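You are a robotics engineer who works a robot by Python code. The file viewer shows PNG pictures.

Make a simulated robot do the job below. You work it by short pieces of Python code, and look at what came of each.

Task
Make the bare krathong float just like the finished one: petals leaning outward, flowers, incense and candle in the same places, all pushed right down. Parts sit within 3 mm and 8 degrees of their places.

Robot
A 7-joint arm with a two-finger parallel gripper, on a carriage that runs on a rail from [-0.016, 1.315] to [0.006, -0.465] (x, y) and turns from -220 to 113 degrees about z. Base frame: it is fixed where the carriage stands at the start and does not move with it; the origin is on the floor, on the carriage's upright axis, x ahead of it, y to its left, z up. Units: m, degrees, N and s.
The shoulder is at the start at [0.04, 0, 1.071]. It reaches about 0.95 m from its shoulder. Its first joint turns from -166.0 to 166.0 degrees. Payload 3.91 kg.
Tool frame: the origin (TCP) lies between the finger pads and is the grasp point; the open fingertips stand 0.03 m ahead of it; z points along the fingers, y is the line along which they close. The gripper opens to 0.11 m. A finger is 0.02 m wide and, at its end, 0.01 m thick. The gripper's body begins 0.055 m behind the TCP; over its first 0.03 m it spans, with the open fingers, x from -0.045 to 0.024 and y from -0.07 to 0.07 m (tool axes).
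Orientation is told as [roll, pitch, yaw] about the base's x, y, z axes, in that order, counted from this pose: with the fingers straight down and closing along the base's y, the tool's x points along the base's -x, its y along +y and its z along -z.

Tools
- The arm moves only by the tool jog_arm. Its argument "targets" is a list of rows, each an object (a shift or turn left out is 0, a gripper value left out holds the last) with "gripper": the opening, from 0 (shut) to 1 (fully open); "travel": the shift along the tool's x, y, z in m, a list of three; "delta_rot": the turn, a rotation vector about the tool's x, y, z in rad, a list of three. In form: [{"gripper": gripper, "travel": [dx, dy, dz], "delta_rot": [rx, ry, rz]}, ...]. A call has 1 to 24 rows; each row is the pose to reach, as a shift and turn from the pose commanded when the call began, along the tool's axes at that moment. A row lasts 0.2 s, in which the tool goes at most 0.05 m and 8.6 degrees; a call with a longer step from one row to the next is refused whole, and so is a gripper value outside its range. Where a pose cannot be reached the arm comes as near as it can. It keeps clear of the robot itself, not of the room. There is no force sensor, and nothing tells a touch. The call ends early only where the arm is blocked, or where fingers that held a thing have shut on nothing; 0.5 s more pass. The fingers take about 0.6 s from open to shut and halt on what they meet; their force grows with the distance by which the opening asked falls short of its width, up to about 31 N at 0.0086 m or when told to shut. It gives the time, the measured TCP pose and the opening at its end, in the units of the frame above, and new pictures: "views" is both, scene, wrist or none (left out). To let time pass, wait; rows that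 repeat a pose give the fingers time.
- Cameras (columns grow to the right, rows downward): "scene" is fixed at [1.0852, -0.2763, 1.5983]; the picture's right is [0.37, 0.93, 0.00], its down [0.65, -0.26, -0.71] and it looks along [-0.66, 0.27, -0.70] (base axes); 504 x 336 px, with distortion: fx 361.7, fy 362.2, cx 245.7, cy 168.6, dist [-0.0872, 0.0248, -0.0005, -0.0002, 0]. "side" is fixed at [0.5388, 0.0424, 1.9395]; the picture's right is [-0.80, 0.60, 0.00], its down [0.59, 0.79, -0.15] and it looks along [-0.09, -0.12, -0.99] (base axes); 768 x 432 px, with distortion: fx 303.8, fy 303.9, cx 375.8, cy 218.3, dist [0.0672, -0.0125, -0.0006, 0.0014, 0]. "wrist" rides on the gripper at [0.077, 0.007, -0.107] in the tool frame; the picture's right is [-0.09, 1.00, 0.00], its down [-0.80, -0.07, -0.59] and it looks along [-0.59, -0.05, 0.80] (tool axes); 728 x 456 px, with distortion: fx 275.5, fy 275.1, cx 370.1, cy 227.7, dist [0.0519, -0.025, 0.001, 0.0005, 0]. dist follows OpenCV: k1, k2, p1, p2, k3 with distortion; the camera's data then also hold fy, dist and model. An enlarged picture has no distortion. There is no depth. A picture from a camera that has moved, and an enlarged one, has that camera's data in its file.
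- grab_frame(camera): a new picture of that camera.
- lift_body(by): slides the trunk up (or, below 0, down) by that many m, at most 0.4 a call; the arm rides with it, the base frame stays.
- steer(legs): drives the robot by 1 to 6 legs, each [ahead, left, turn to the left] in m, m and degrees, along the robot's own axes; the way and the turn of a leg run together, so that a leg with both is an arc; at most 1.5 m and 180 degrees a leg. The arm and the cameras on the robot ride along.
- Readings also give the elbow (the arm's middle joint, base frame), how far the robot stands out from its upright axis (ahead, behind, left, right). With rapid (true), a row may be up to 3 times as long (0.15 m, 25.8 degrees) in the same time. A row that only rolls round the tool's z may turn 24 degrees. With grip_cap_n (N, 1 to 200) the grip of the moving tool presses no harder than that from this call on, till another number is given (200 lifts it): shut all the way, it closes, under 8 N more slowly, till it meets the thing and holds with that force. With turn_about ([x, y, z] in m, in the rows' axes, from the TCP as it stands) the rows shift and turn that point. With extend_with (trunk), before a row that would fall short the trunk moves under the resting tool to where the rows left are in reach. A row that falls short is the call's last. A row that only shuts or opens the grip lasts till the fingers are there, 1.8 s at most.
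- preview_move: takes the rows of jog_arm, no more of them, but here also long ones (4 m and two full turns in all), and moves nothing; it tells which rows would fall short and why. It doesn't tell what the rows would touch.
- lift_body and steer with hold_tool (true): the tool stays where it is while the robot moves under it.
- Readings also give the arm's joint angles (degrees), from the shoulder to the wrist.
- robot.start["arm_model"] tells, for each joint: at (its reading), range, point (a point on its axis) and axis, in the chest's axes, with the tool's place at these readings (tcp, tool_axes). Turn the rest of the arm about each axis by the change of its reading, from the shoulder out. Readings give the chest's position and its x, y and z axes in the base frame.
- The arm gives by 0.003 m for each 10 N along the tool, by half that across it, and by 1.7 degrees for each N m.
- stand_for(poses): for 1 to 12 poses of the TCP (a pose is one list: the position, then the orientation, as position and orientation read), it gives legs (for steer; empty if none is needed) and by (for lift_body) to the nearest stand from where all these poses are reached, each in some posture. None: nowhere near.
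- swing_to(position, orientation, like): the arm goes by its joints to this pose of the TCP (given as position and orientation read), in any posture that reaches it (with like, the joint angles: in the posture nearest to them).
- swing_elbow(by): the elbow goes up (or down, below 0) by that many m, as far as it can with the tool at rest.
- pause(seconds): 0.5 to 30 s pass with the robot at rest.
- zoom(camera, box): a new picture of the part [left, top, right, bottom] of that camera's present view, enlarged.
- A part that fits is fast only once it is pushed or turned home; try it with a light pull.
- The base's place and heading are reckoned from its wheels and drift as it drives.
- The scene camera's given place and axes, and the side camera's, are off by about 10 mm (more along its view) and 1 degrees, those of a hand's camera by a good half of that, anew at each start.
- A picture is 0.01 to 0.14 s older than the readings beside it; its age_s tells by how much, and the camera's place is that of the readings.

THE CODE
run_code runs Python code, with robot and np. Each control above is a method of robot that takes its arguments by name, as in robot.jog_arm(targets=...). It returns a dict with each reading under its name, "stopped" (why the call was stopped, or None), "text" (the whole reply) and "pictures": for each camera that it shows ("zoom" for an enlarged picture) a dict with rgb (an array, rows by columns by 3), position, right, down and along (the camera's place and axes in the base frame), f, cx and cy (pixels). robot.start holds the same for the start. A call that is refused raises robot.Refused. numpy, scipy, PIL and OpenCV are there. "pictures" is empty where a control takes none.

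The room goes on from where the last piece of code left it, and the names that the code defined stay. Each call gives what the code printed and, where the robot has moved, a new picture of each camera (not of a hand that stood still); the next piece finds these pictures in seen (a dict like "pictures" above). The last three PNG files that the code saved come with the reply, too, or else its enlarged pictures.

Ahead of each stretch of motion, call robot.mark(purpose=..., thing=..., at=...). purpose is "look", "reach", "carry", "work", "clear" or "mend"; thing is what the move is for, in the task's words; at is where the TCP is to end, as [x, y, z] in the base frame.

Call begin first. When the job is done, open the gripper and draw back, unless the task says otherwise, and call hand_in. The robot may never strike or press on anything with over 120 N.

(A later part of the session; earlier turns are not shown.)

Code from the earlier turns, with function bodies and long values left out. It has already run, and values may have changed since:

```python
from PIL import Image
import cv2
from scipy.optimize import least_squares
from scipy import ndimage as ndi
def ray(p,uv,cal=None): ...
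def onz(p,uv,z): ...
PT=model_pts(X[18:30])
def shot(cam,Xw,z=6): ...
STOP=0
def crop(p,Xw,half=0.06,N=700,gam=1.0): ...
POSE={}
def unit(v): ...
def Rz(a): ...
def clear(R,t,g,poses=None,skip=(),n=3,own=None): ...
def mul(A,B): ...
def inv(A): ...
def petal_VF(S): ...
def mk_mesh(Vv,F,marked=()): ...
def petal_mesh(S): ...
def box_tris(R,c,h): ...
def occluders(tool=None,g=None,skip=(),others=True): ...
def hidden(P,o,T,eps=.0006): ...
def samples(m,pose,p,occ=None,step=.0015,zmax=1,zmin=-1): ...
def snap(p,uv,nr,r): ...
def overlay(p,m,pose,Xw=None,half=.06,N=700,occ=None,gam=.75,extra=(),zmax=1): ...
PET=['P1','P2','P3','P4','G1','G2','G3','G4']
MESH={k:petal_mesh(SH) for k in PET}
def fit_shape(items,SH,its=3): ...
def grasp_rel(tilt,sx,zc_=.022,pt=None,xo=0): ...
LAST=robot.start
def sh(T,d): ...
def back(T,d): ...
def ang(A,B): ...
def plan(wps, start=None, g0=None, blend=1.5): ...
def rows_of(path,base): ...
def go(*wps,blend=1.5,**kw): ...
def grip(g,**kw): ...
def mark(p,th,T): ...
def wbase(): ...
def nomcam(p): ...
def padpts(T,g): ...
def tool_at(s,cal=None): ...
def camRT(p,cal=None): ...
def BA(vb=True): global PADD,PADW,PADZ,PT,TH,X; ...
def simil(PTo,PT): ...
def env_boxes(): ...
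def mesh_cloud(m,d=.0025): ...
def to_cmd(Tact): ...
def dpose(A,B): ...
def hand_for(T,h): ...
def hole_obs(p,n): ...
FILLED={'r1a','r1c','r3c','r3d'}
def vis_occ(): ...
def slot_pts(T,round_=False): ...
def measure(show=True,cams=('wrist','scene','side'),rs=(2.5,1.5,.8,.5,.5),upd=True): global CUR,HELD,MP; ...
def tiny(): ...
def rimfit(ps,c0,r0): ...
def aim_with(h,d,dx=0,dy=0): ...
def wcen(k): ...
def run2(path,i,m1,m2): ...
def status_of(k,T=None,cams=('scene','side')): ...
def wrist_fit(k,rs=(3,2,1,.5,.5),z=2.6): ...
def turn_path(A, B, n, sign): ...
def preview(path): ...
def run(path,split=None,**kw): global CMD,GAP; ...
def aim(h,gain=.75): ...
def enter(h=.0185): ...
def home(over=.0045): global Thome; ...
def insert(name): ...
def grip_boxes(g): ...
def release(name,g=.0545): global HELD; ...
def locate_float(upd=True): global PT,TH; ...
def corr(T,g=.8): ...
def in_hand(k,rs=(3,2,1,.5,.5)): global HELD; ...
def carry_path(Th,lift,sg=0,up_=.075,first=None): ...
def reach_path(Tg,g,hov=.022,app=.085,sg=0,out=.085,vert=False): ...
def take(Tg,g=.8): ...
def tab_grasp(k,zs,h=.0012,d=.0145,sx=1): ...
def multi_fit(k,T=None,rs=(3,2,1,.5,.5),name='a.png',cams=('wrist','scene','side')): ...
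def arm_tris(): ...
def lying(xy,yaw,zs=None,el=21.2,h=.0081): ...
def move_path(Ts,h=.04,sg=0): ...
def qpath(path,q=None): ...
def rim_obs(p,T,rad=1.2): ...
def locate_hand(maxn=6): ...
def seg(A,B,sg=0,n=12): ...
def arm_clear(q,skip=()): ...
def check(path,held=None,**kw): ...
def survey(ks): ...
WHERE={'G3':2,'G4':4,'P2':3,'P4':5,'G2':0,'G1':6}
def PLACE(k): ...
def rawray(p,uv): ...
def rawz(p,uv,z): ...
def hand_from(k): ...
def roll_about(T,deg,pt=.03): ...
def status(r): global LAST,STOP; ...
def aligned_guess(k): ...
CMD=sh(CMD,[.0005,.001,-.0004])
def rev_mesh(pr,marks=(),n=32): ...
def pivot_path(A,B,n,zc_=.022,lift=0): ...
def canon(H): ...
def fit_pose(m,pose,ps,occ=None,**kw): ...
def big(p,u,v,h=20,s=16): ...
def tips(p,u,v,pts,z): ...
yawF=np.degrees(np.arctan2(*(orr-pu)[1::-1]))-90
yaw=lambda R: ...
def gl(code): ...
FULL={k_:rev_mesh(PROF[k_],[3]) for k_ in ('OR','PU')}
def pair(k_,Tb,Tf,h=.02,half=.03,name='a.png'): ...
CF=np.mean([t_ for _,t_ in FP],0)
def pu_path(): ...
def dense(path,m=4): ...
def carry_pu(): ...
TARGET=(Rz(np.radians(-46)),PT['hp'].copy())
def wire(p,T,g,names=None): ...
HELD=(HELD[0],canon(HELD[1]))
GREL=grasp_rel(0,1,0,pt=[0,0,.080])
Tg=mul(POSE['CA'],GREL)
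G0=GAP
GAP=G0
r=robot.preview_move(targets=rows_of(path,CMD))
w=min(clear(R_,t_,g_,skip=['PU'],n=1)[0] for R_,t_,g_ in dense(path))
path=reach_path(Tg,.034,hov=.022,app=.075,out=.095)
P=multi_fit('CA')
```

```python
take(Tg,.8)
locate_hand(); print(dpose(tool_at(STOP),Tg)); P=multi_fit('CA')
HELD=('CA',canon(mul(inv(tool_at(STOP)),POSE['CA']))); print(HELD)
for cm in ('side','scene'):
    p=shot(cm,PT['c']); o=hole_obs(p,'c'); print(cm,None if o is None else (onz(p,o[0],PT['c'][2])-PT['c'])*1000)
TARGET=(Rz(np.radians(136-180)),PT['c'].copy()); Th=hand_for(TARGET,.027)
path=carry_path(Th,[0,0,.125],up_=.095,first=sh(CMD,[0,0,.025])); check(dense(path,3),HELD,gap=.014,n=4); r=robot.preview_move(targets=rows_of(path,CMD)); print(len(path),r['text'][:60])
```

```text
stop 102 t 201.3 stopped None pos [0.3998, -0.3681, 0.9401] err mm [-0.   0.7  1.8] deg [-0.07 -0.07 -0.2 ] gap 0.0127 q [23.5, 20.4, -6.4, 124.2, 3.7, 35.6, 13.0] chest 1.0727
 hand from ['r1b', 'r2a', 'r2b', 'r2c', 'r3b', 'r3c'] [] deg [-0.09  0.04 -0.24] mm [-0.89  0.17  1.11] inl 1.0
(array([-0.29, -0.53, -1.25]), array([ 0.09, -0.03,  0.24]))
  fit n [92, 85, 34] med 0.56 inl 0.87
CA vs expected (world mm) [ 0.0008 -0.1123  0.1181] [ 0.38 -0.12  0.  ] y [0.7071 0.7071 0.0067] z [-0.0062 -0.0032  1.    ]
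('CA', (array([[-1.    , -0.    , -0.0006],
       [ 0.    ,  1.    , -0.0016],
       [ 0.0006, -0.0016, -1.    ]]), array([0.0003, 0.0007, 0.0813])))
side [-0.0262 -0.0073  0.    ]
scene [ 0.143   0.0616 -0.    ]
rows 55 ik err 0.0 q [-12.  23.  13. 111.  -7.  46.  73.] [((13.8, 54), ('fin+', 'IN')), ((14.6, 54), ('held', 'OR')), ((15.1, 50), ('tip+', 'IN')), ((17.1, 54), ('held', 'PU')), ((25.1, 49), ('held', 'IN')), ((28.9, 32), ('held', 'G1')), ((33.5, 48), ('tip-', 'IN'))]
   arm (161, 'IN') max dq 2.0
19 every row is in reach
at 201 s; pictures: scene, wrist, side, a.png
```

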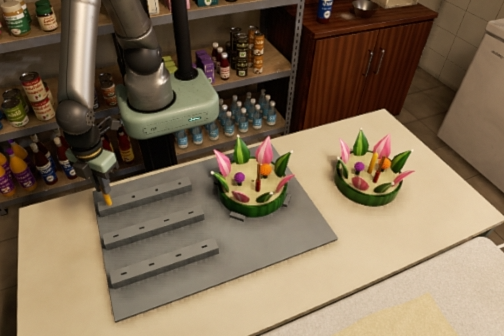

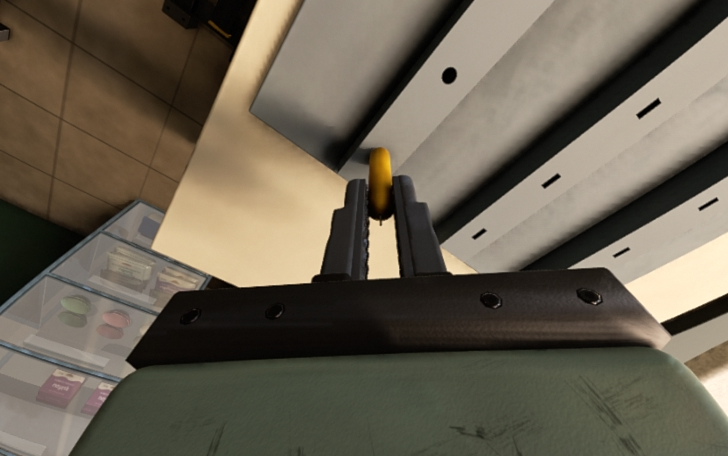

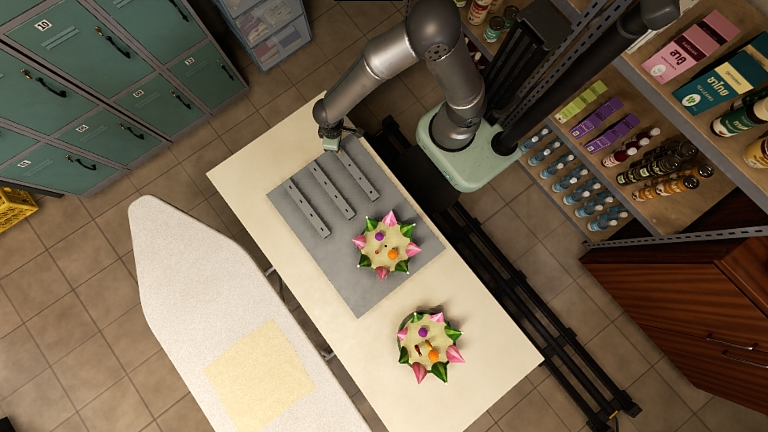

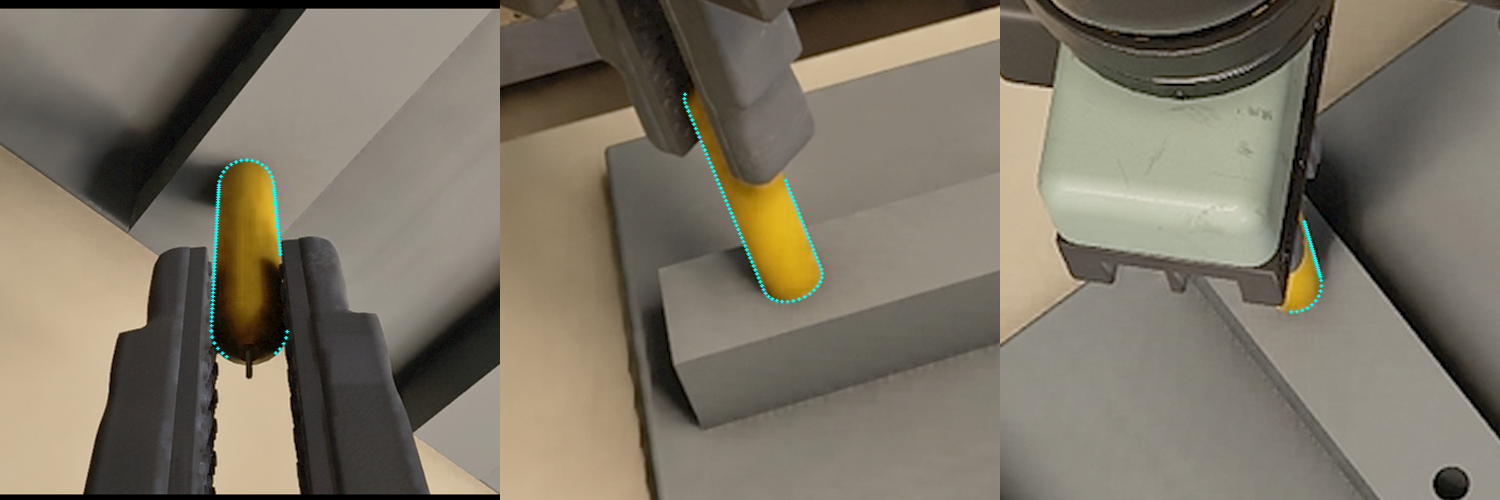

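```python
mark('carry','candle',hand_for(TARGET,0)); run(path); FILLED.discard('r1a')
locate_hand(); measure()
```

```text
stop 103 t 205.6 stopped None pos [0.4738, 0.0115, 0.9794] err mm [-0.1  1.1 -1. ] deg [-0.48 -0.05 -0.1 ] gap 0.0127 q [-11.4, 23.6, 13.9, 110.7, -8.2, 46.8, 74.4] chest 1.0724
 hand from [] [18, 18] deg [-0.16  0.    0.  ] mm [ 0.44  0.46 -0.82] inl 1.0
  fit n [117, 94, 146] med 0.94 inl 0.78
 in-hand change (array([-0.14, -0.21, -0.27]), array([ 0.21, -0.1 ,  0.  ]))
 base vs target (array([ 0.01,  0.26, 25.91]), array([ 0.09, -0.2 ,  0.  ])) tip [0.09 0.29 3.91]
at 206 s; pictures: scene, wrist, side, a.png
```

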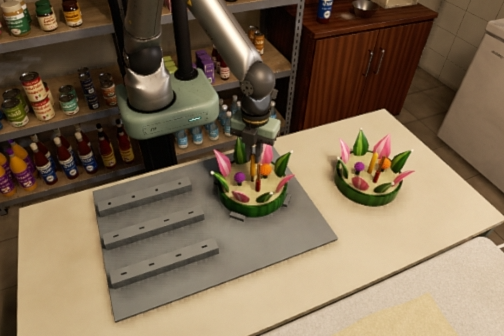

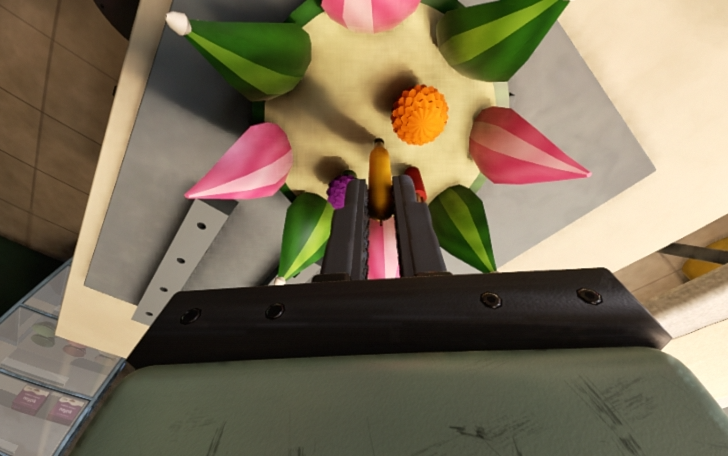

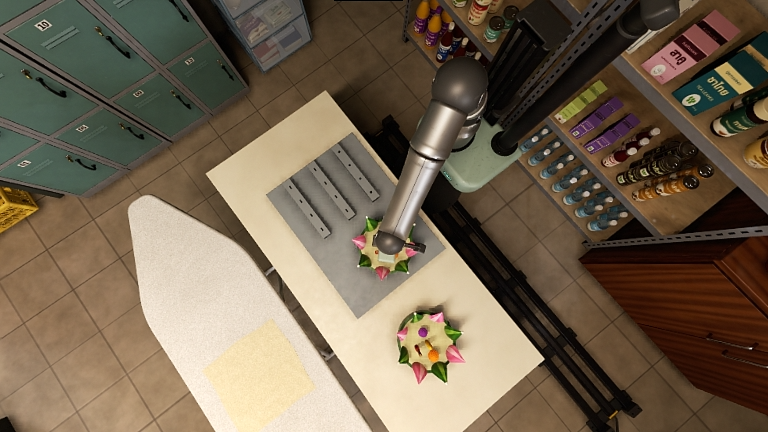

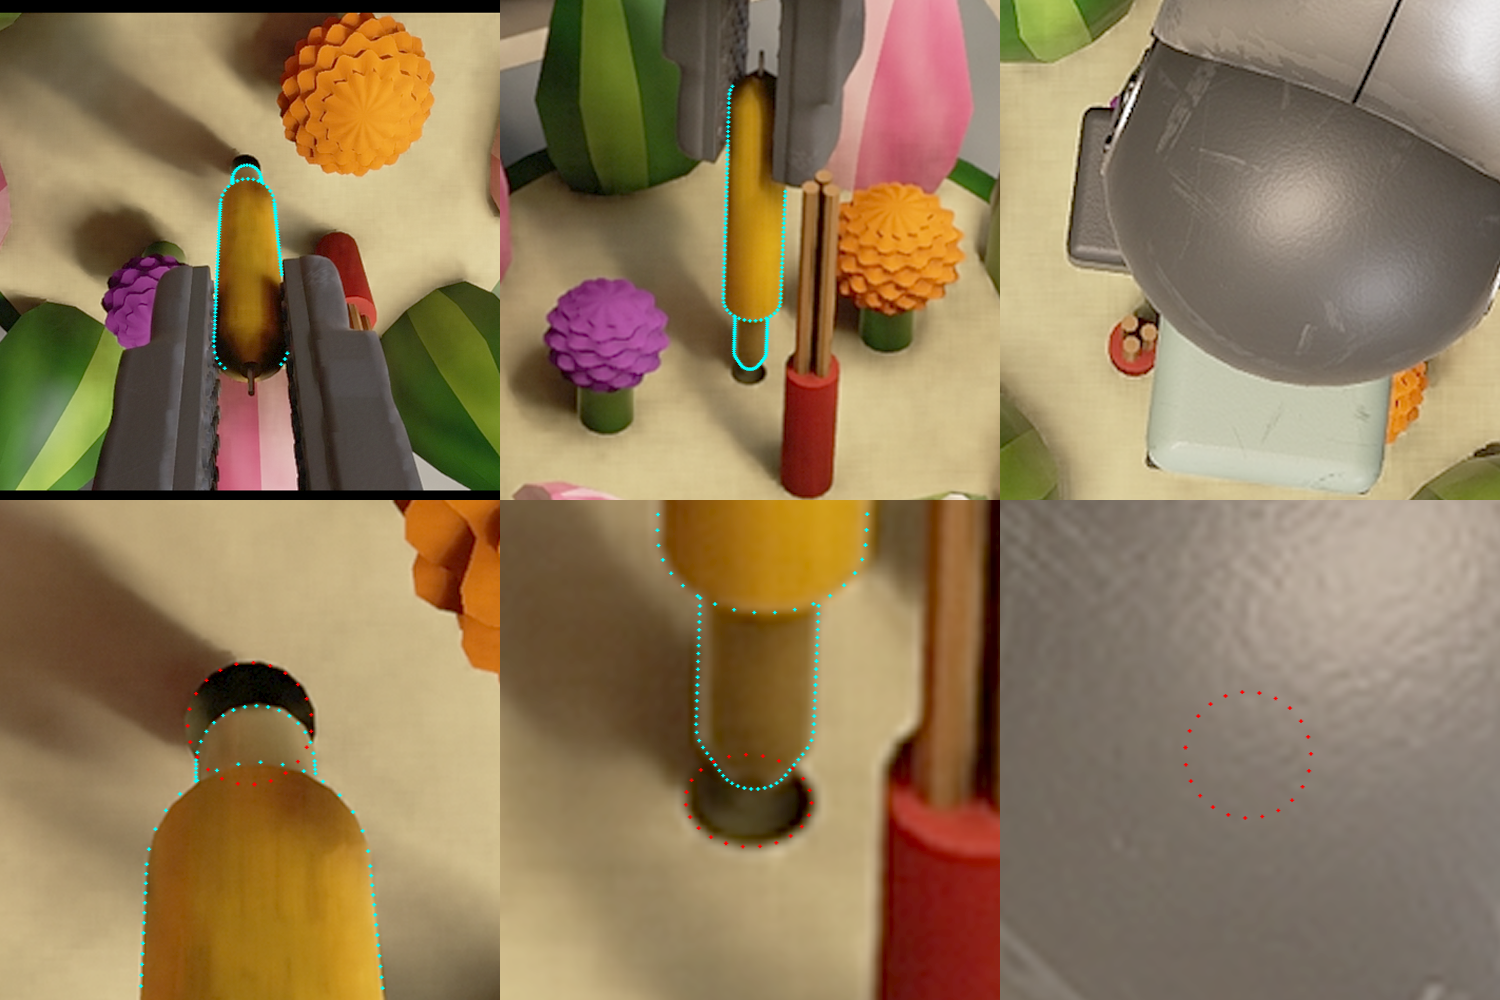

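```python
insert('candle')
```

```text
stop 104 t 206.7 stopped None pos [0.473, 0.0109, 0.9731] err mm [-1.1  0.7  0.1] deg [ 0.08  0.1  -0.1 ] gap 0.0127 q [-10.9, 24.3, 14.0, 111.1, -7.7, 45.9, 73.7] chest 1.0724
 hand from [] [18, 18] deg [-0.08 -0.04  0.  ] mm [ 0.2  -0.49  0.2 ] inl 1.0
  fit n [121, 95, 127] med 0.78 inl 0.81
 in-hand change (array([ 0.08, -0.02, -0.02]), array([0.06, 0.51, 0.  ]))
 base vs target (array([ 0.56, -0.68, 19.5 ]), array([0.14, 0.53, 0.  ])) tip [ 0.36 -0.63 -2.5 ]
stop 105 t 207.6 stopped None pos [0.4736, 0.0125, 0.954] err mm [-0.1  1.1  3.5] deg [-0.01 -0.05 -0.19] gap 0.0127 q [-12.2, 26.2, 13.0, 111.9, -9.2, 43.1, 75.3] chest 1.0727
 hand from [] [19, 18] deg [-0.1  -0.01  0.  ] mm [ 0.38 -0.4   3.03] inl 1.0
  fit n [95, 77, 85] med 0.66 inl 0.85
 in-hand change (array([-0.02, -0.18,  0.33]), array([-0.24, -0.02,  0.  ]))
 base vs target (array([ 0.17, -0.29,  0.15]), array([-0.27, -0.  ,  0.  ])) tip [  0.18  -0.4  -21.85]
at 208 s; pictures: scene, wrist, side, a.png
```

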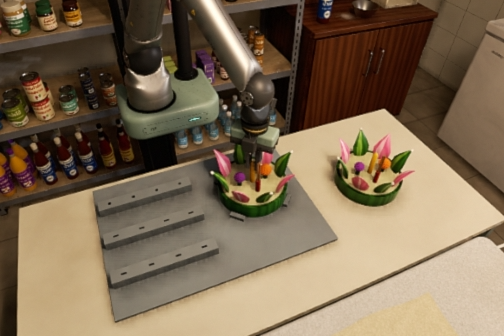

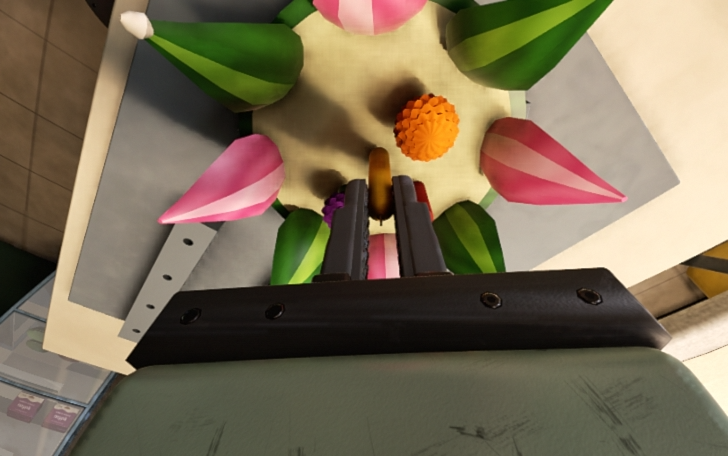

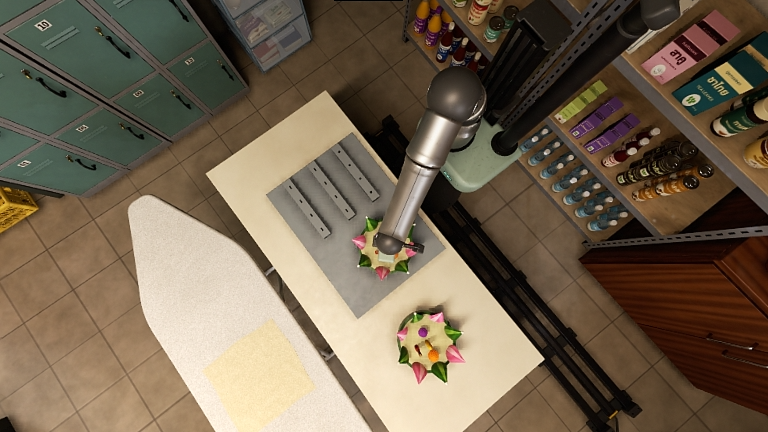

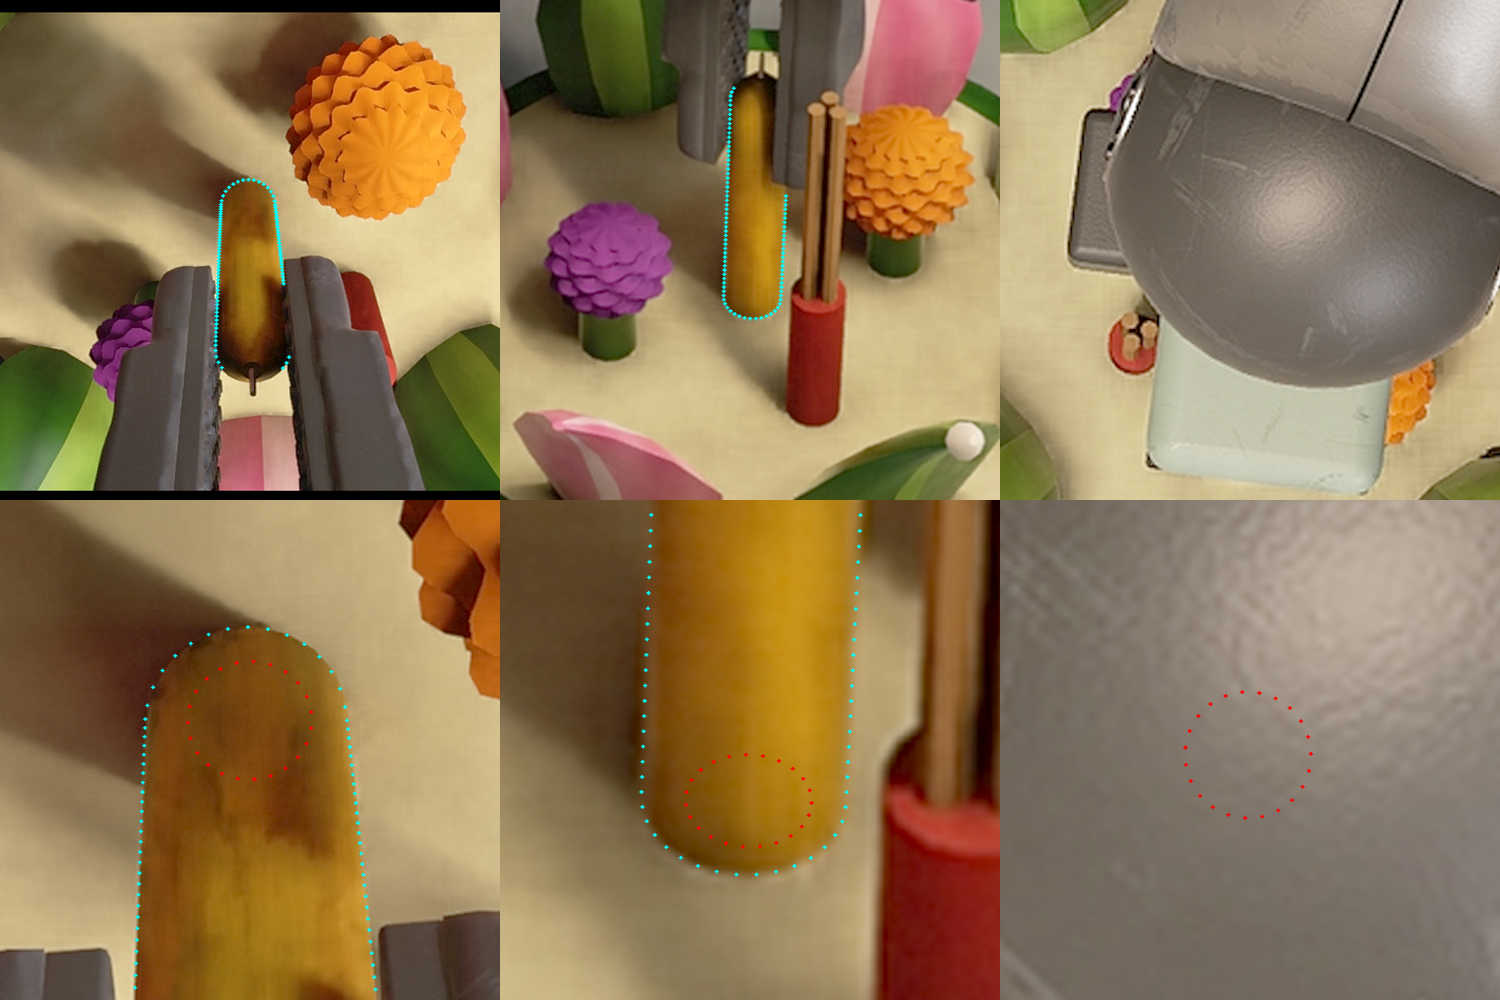

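```python
POSE['CA']=TARGET; FILLED.add('c')
print(clear(*tool_at(STOP),.028,skip=['CA']))
def out_path(): return plan([(sh(CMD,[0,0,.02]),None,.07),(sh(CMD,[0,0,.085]),None,.2),(sh(CMD,[-.02,-.19,.13]),.11,.22)],g0=.028)
path=out_path(); w=min(clear(R_,t_,g_,skip=['CA'],n=1)[0] for R_,t_,g_ in dense(path)); print(w); assert w[0]>7
release('candle',.028)
path=out_path(); mark('clear','candle',path[-1][:2]); run(path)
for k_ in WHERE: POSE[k_]=PLACE(k_)
ims=[]
for k_ in WHERE:
    T=POSE[k_]; c=T[1]+T[0]@[.005,0,.025]; ps=[shot(cm,c) for cm in('scene','side')]; occ=np.vstack([occluders(tool_at(STOP),LAST['finger_gap'],skip=[k_]),arm_tris()])
    P=fit_pose(FULL.get(k_,MESH[k_]),T,ps,occ,zmax=.064 if k_ in PET else 1,zmin=.001 if k_ in PET else -.0005); d_=dpose(P,T); print(k_,WHERE[k_],d_,'|mm|',np.linalg.norm(d_[0]).round(1),'|deg|',np.linalg.norm(d_[1]).round(1))
rows=[np.hstack([crop(shot(cm,c_+[0,0,.03],z_),c_+[0,0,.03],.14,650,.8)['rgb'] for c_ in (PT['c'],CF)]) for cm,z_ in (('side',4.6),('scene',3))]
Image.fromarray(np.vstack(rows)).save('a.png')
```

```text
[(12.0, 'tip+', 'OR'), (12.4, 'fin+', 'IN'), (12.9, 'tip+', 'IN')]
(12.6, 'tip+', 'OR')
stop 106 t 208.3 stopped None pos [0.4733, 0.0124, 0.9509] err mm [-0.4  1.  -1.6] deg [-0.16  0.09 -0.2 ] gap 0.0277 q [-12.3, 26.3, 13.0, 112.0, -9.2, 42.8, 75.4] chest 1.0723
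stop 107 t 210.8 stopped None pos [0.4536, -0.1783, 1.0829] err mm [-0.1  0.3  0.4] deg [-0.3   0.09 -0.1 ] gap 0.1095 q [6.4, 7.3, 5.9, 114.3, -1.7, 58.5, 44.8] chest 1.0724
  fit n [182, 175] med 0.49 inl 0.97
G3 2 (array([ 0.26,  0.24, -0.03]), array([-0.09,  1.28,  1.97])) |mm| 0.4 |deg| 2.4
  fit n [188, 188] med 0.35 inl 0.98
G4 4 (array([ 0.47, -0.43,  0.16]), array([ 0.11,  1.88, -0.65])) |mm| 0.7 |deg| 2.0
  fit n [189, 189] med 0.35 inl 0.99
P2 3 (array([ 0.54, -0.51,  0.02]), array([0.08, 2.55, 0.21])) |mm| 0.7 |deg| 2.6
  fit n [196, 189] med 0.38 inl 0.98
P4 5 (array([ 0.42, -0.37,  0.26]), array([-0.07,  1.97, -1.25])) |mm| 0.6 |deg| 2.3
  fit n [185, 184] med 0.5 inl 0.91
G2 0 (array([ 0.44,  0.06, -0.04]), array([0.06, 2.22, 0.62])) |mm| 0.4 |deg| 2.3
  fit n [190, 183] med 0.46 inl 0.92
G1 6 (array([ 0.15, -0.19, -0.03]), array([-0.18,  0.56, -3.7 ])) |mm| 0.2 |deg| 3.7
  fit n [153, 180] med 0.47 inl 0.88
P3 1 (array([ 0.25,  0.17, -0.11]), array([0.05, 1.64, 0.18])) |mm| 0.3 |deg| 1.7
  fit n [204, 195] med 0.54 inl 0.94
P1 7 (array([0.01, 0.19, 0.01]), array([-0.07,  1.55, -0.05])) |mm| 0.2 |deg| 1.6
  fit n [66, 52] med 1.39 inl 0.62
OR ho (array([1.87, 2.34, 2.2 ]), array([ 3.07, -2.69,  0.01])) |mm| 3.7 |deg| 4.1
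  fit n [74, 23] med 1.68 inl 0.57
PU hp (array([2.23, 0.94, 1.88]), array([ 0.19, -1.38,  0.01])) |mm| 3.1 |deg| 1.4
  fit n [83, 60] med 0.76 inl 0.72
IN hi (array([ 0.65, -0.04,  0.15]), array([-0.31,  0.28, -0.  ])) |mm| 0.7 |deg| 0.4
  fit n [112, 122] med 0.62 inl 0.92
CA c (array([ 0.06, -0.37, -0.15]), array([-0.1 ,  0.08,  0.01])) |mm| 0.4 |deg| 0.1
at 211 s; pictures: scene, wrist, side, a.png
```

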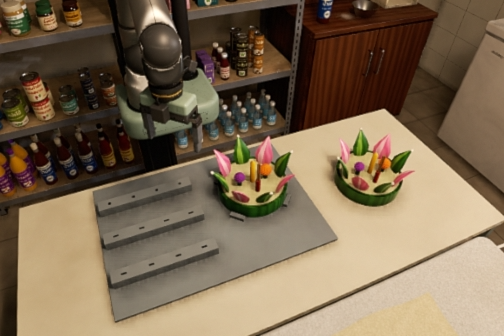

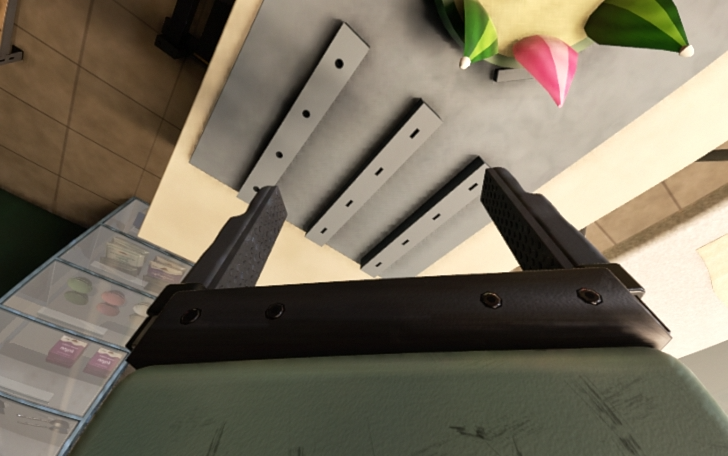

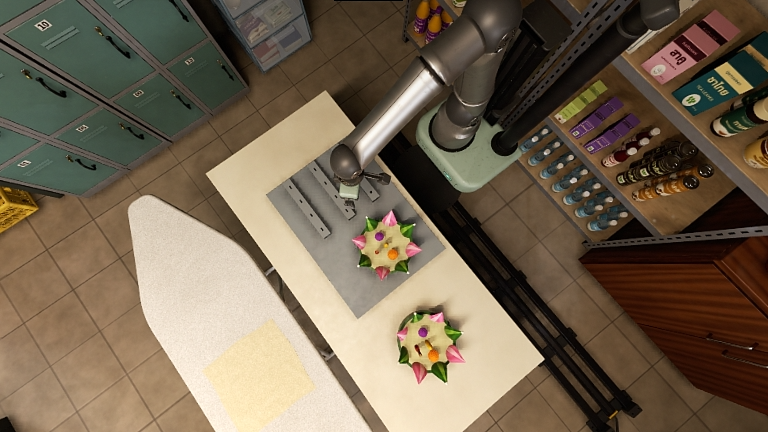

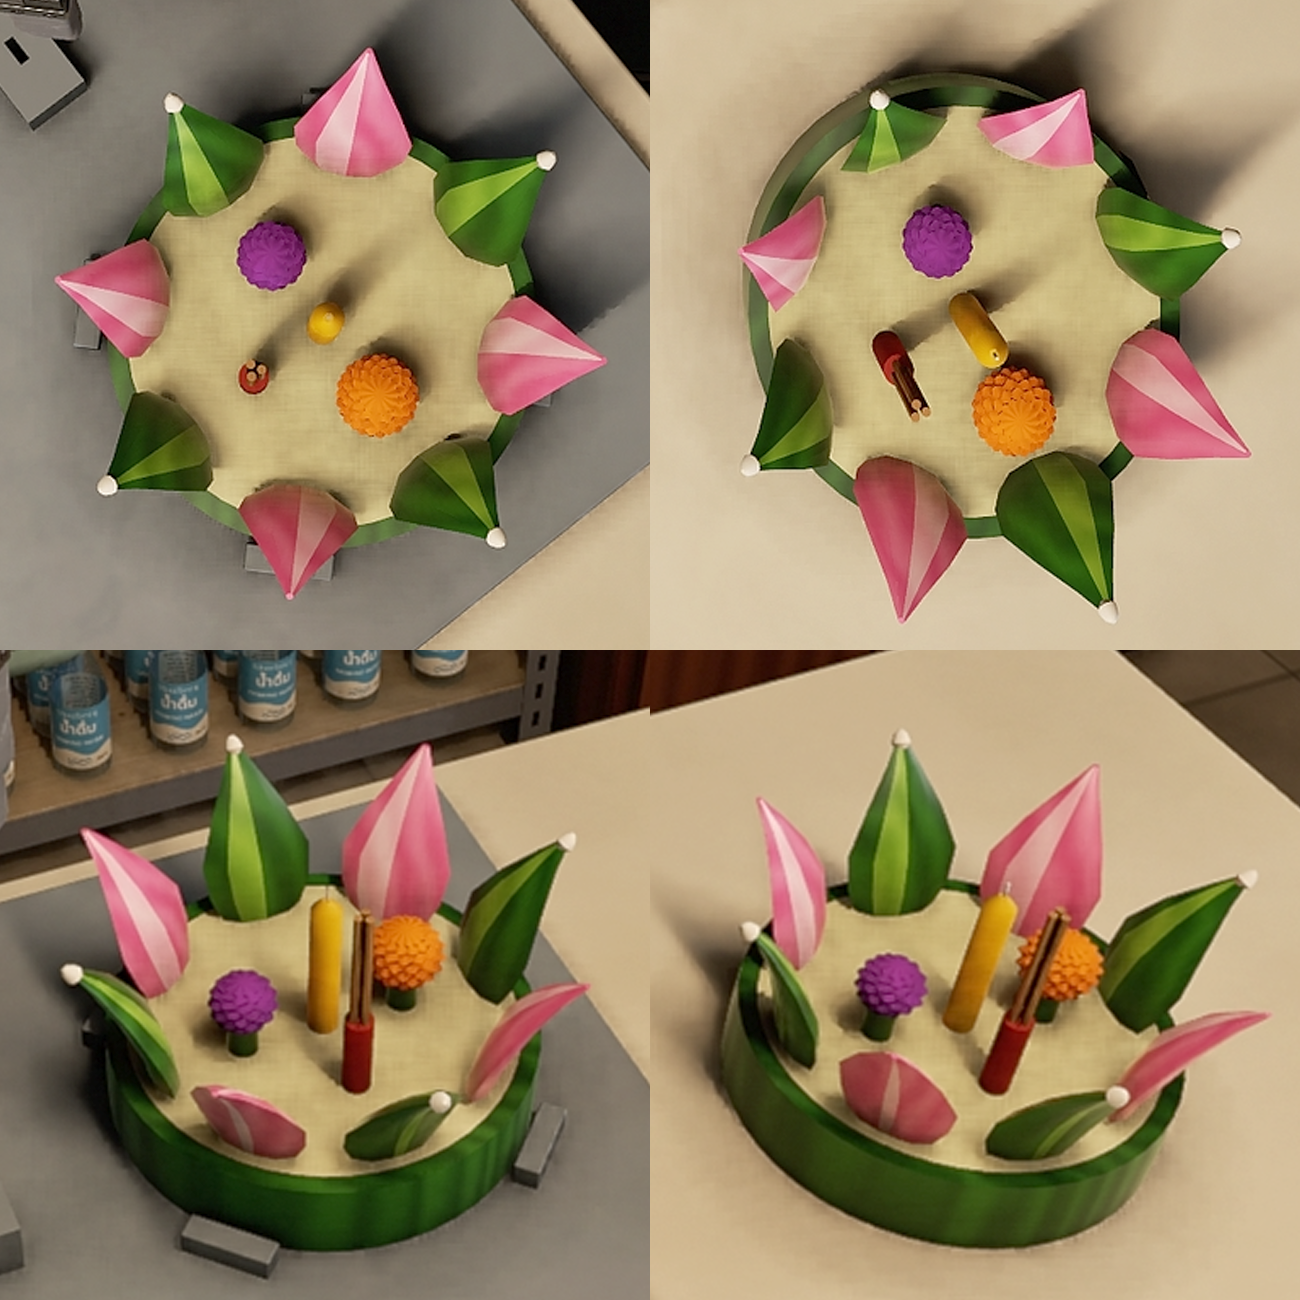

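```python
ims=[]
def head(k_,base,show=False):
    Os=[];Ds=[]
    for cm in ('scene','side'):
        c_=base+[0,0,.029]; p=shot(cm,c_); q=crop(p,c_,.03,450,1); hsv=cv2.cvtColor(q['rgb'],cv2.COLOR_RGB2HSV).astype(int)
        mk=((hsv[...,0]>135)&(hsv[...,0]<166)&(hsv[...,1]>90)) if k_=='PU' else (((hsv[...,0]<19)|(hsv[...,0]>175))&(hsv[...,1]>205)&(hsv[...,2]>25))
        lab,n_=ndi.label(ndi.binary_opening(mk,iterations=3)); mk=ndi.binary_fill_holes(lab==np.argmax(np.bincount(lab[170:280,170:280].ravel(),minlength=n_+1)[1:])+1)
        ct=max(cv2.findContours(mk.astype(np.uint8),cv2.RETR_EXTERNAL,cv2.CHAIN_APPROX_NONE)[0],key=len)[:,0].astype(float)
        s=least_squares(lambda x:np.linalg.norm(ct-x[:2],axis=1)-x[2],[225,225,120],loss='cauchy',f_scale=4).x
        o_,d_=ray(q,s[:2]); Os.append(o_); Ds.append(unit(d_))
        if show:
            im=overlay(p,FULL[k_],(np.eye(3),base),c_,.03,450,None,.6); cv2.circle(im,(int(s[0]),int(s[1])),int(s[2]),(255,255,255),1); ims.append(im)
    A_=sum(np.eye(3)-np.outer(d_,d_) for d_ in Ds); b_=sum((np.eye(3)-np.outer(d_,d_))@o_ for d_,o_ in zip(Ds,Os))
    return ((np.linalg.solve(A_,b_)-base)*1000).round(1)
print('OR',head('OR',PT['ho'],True),'finished',head('OR',CF+Rz(np.radians(-13.2))@[0,.038,0]))
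print('PU',head('PU',PT['hp'],True),'finished',head('PU',CF+Rz(np.radians(-13.2))@[0,-.038,0]))
Image.fromarray(np.vstack([np.hstack(ims[:2]),np.hstack(ims[2:])])).save('a.png')
```

```text
OR [-0.4 -0.4 29.7] finished [-0.5  0.6 30.5]
PU [ 0.5  0.  28.1] finished [ 0.3  0.3 29.9]
at 211 s; pictures: a.png
```

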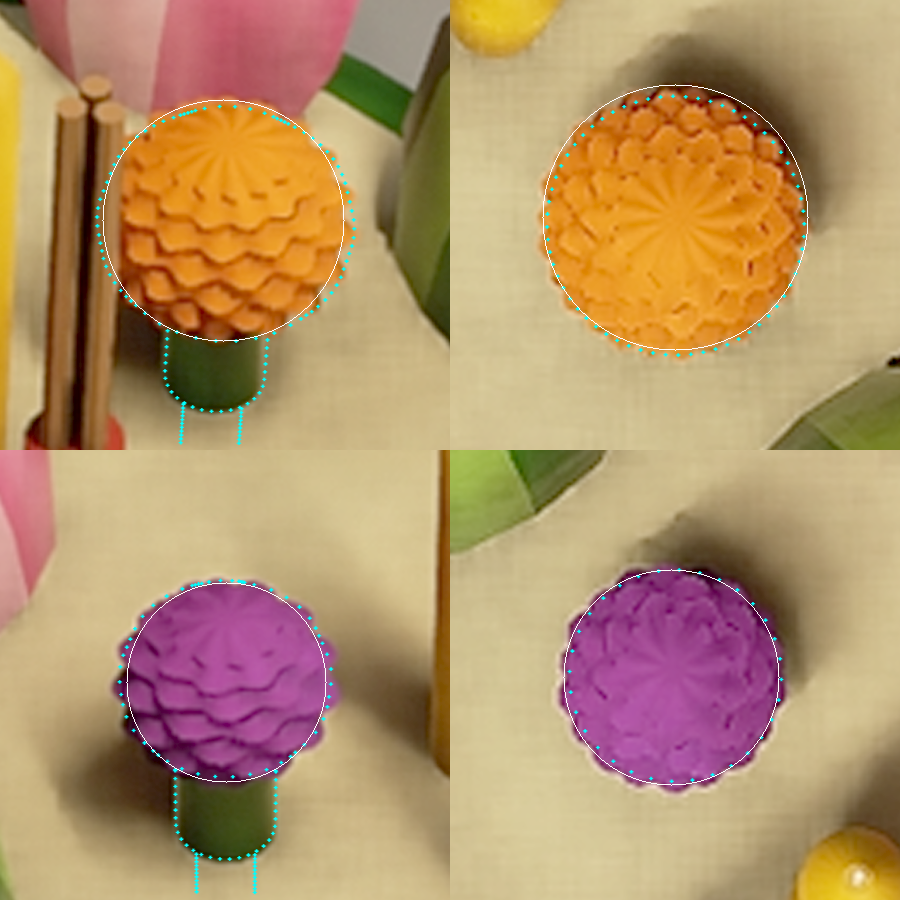

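Request:
hand_in()

```text
Handed in.
```

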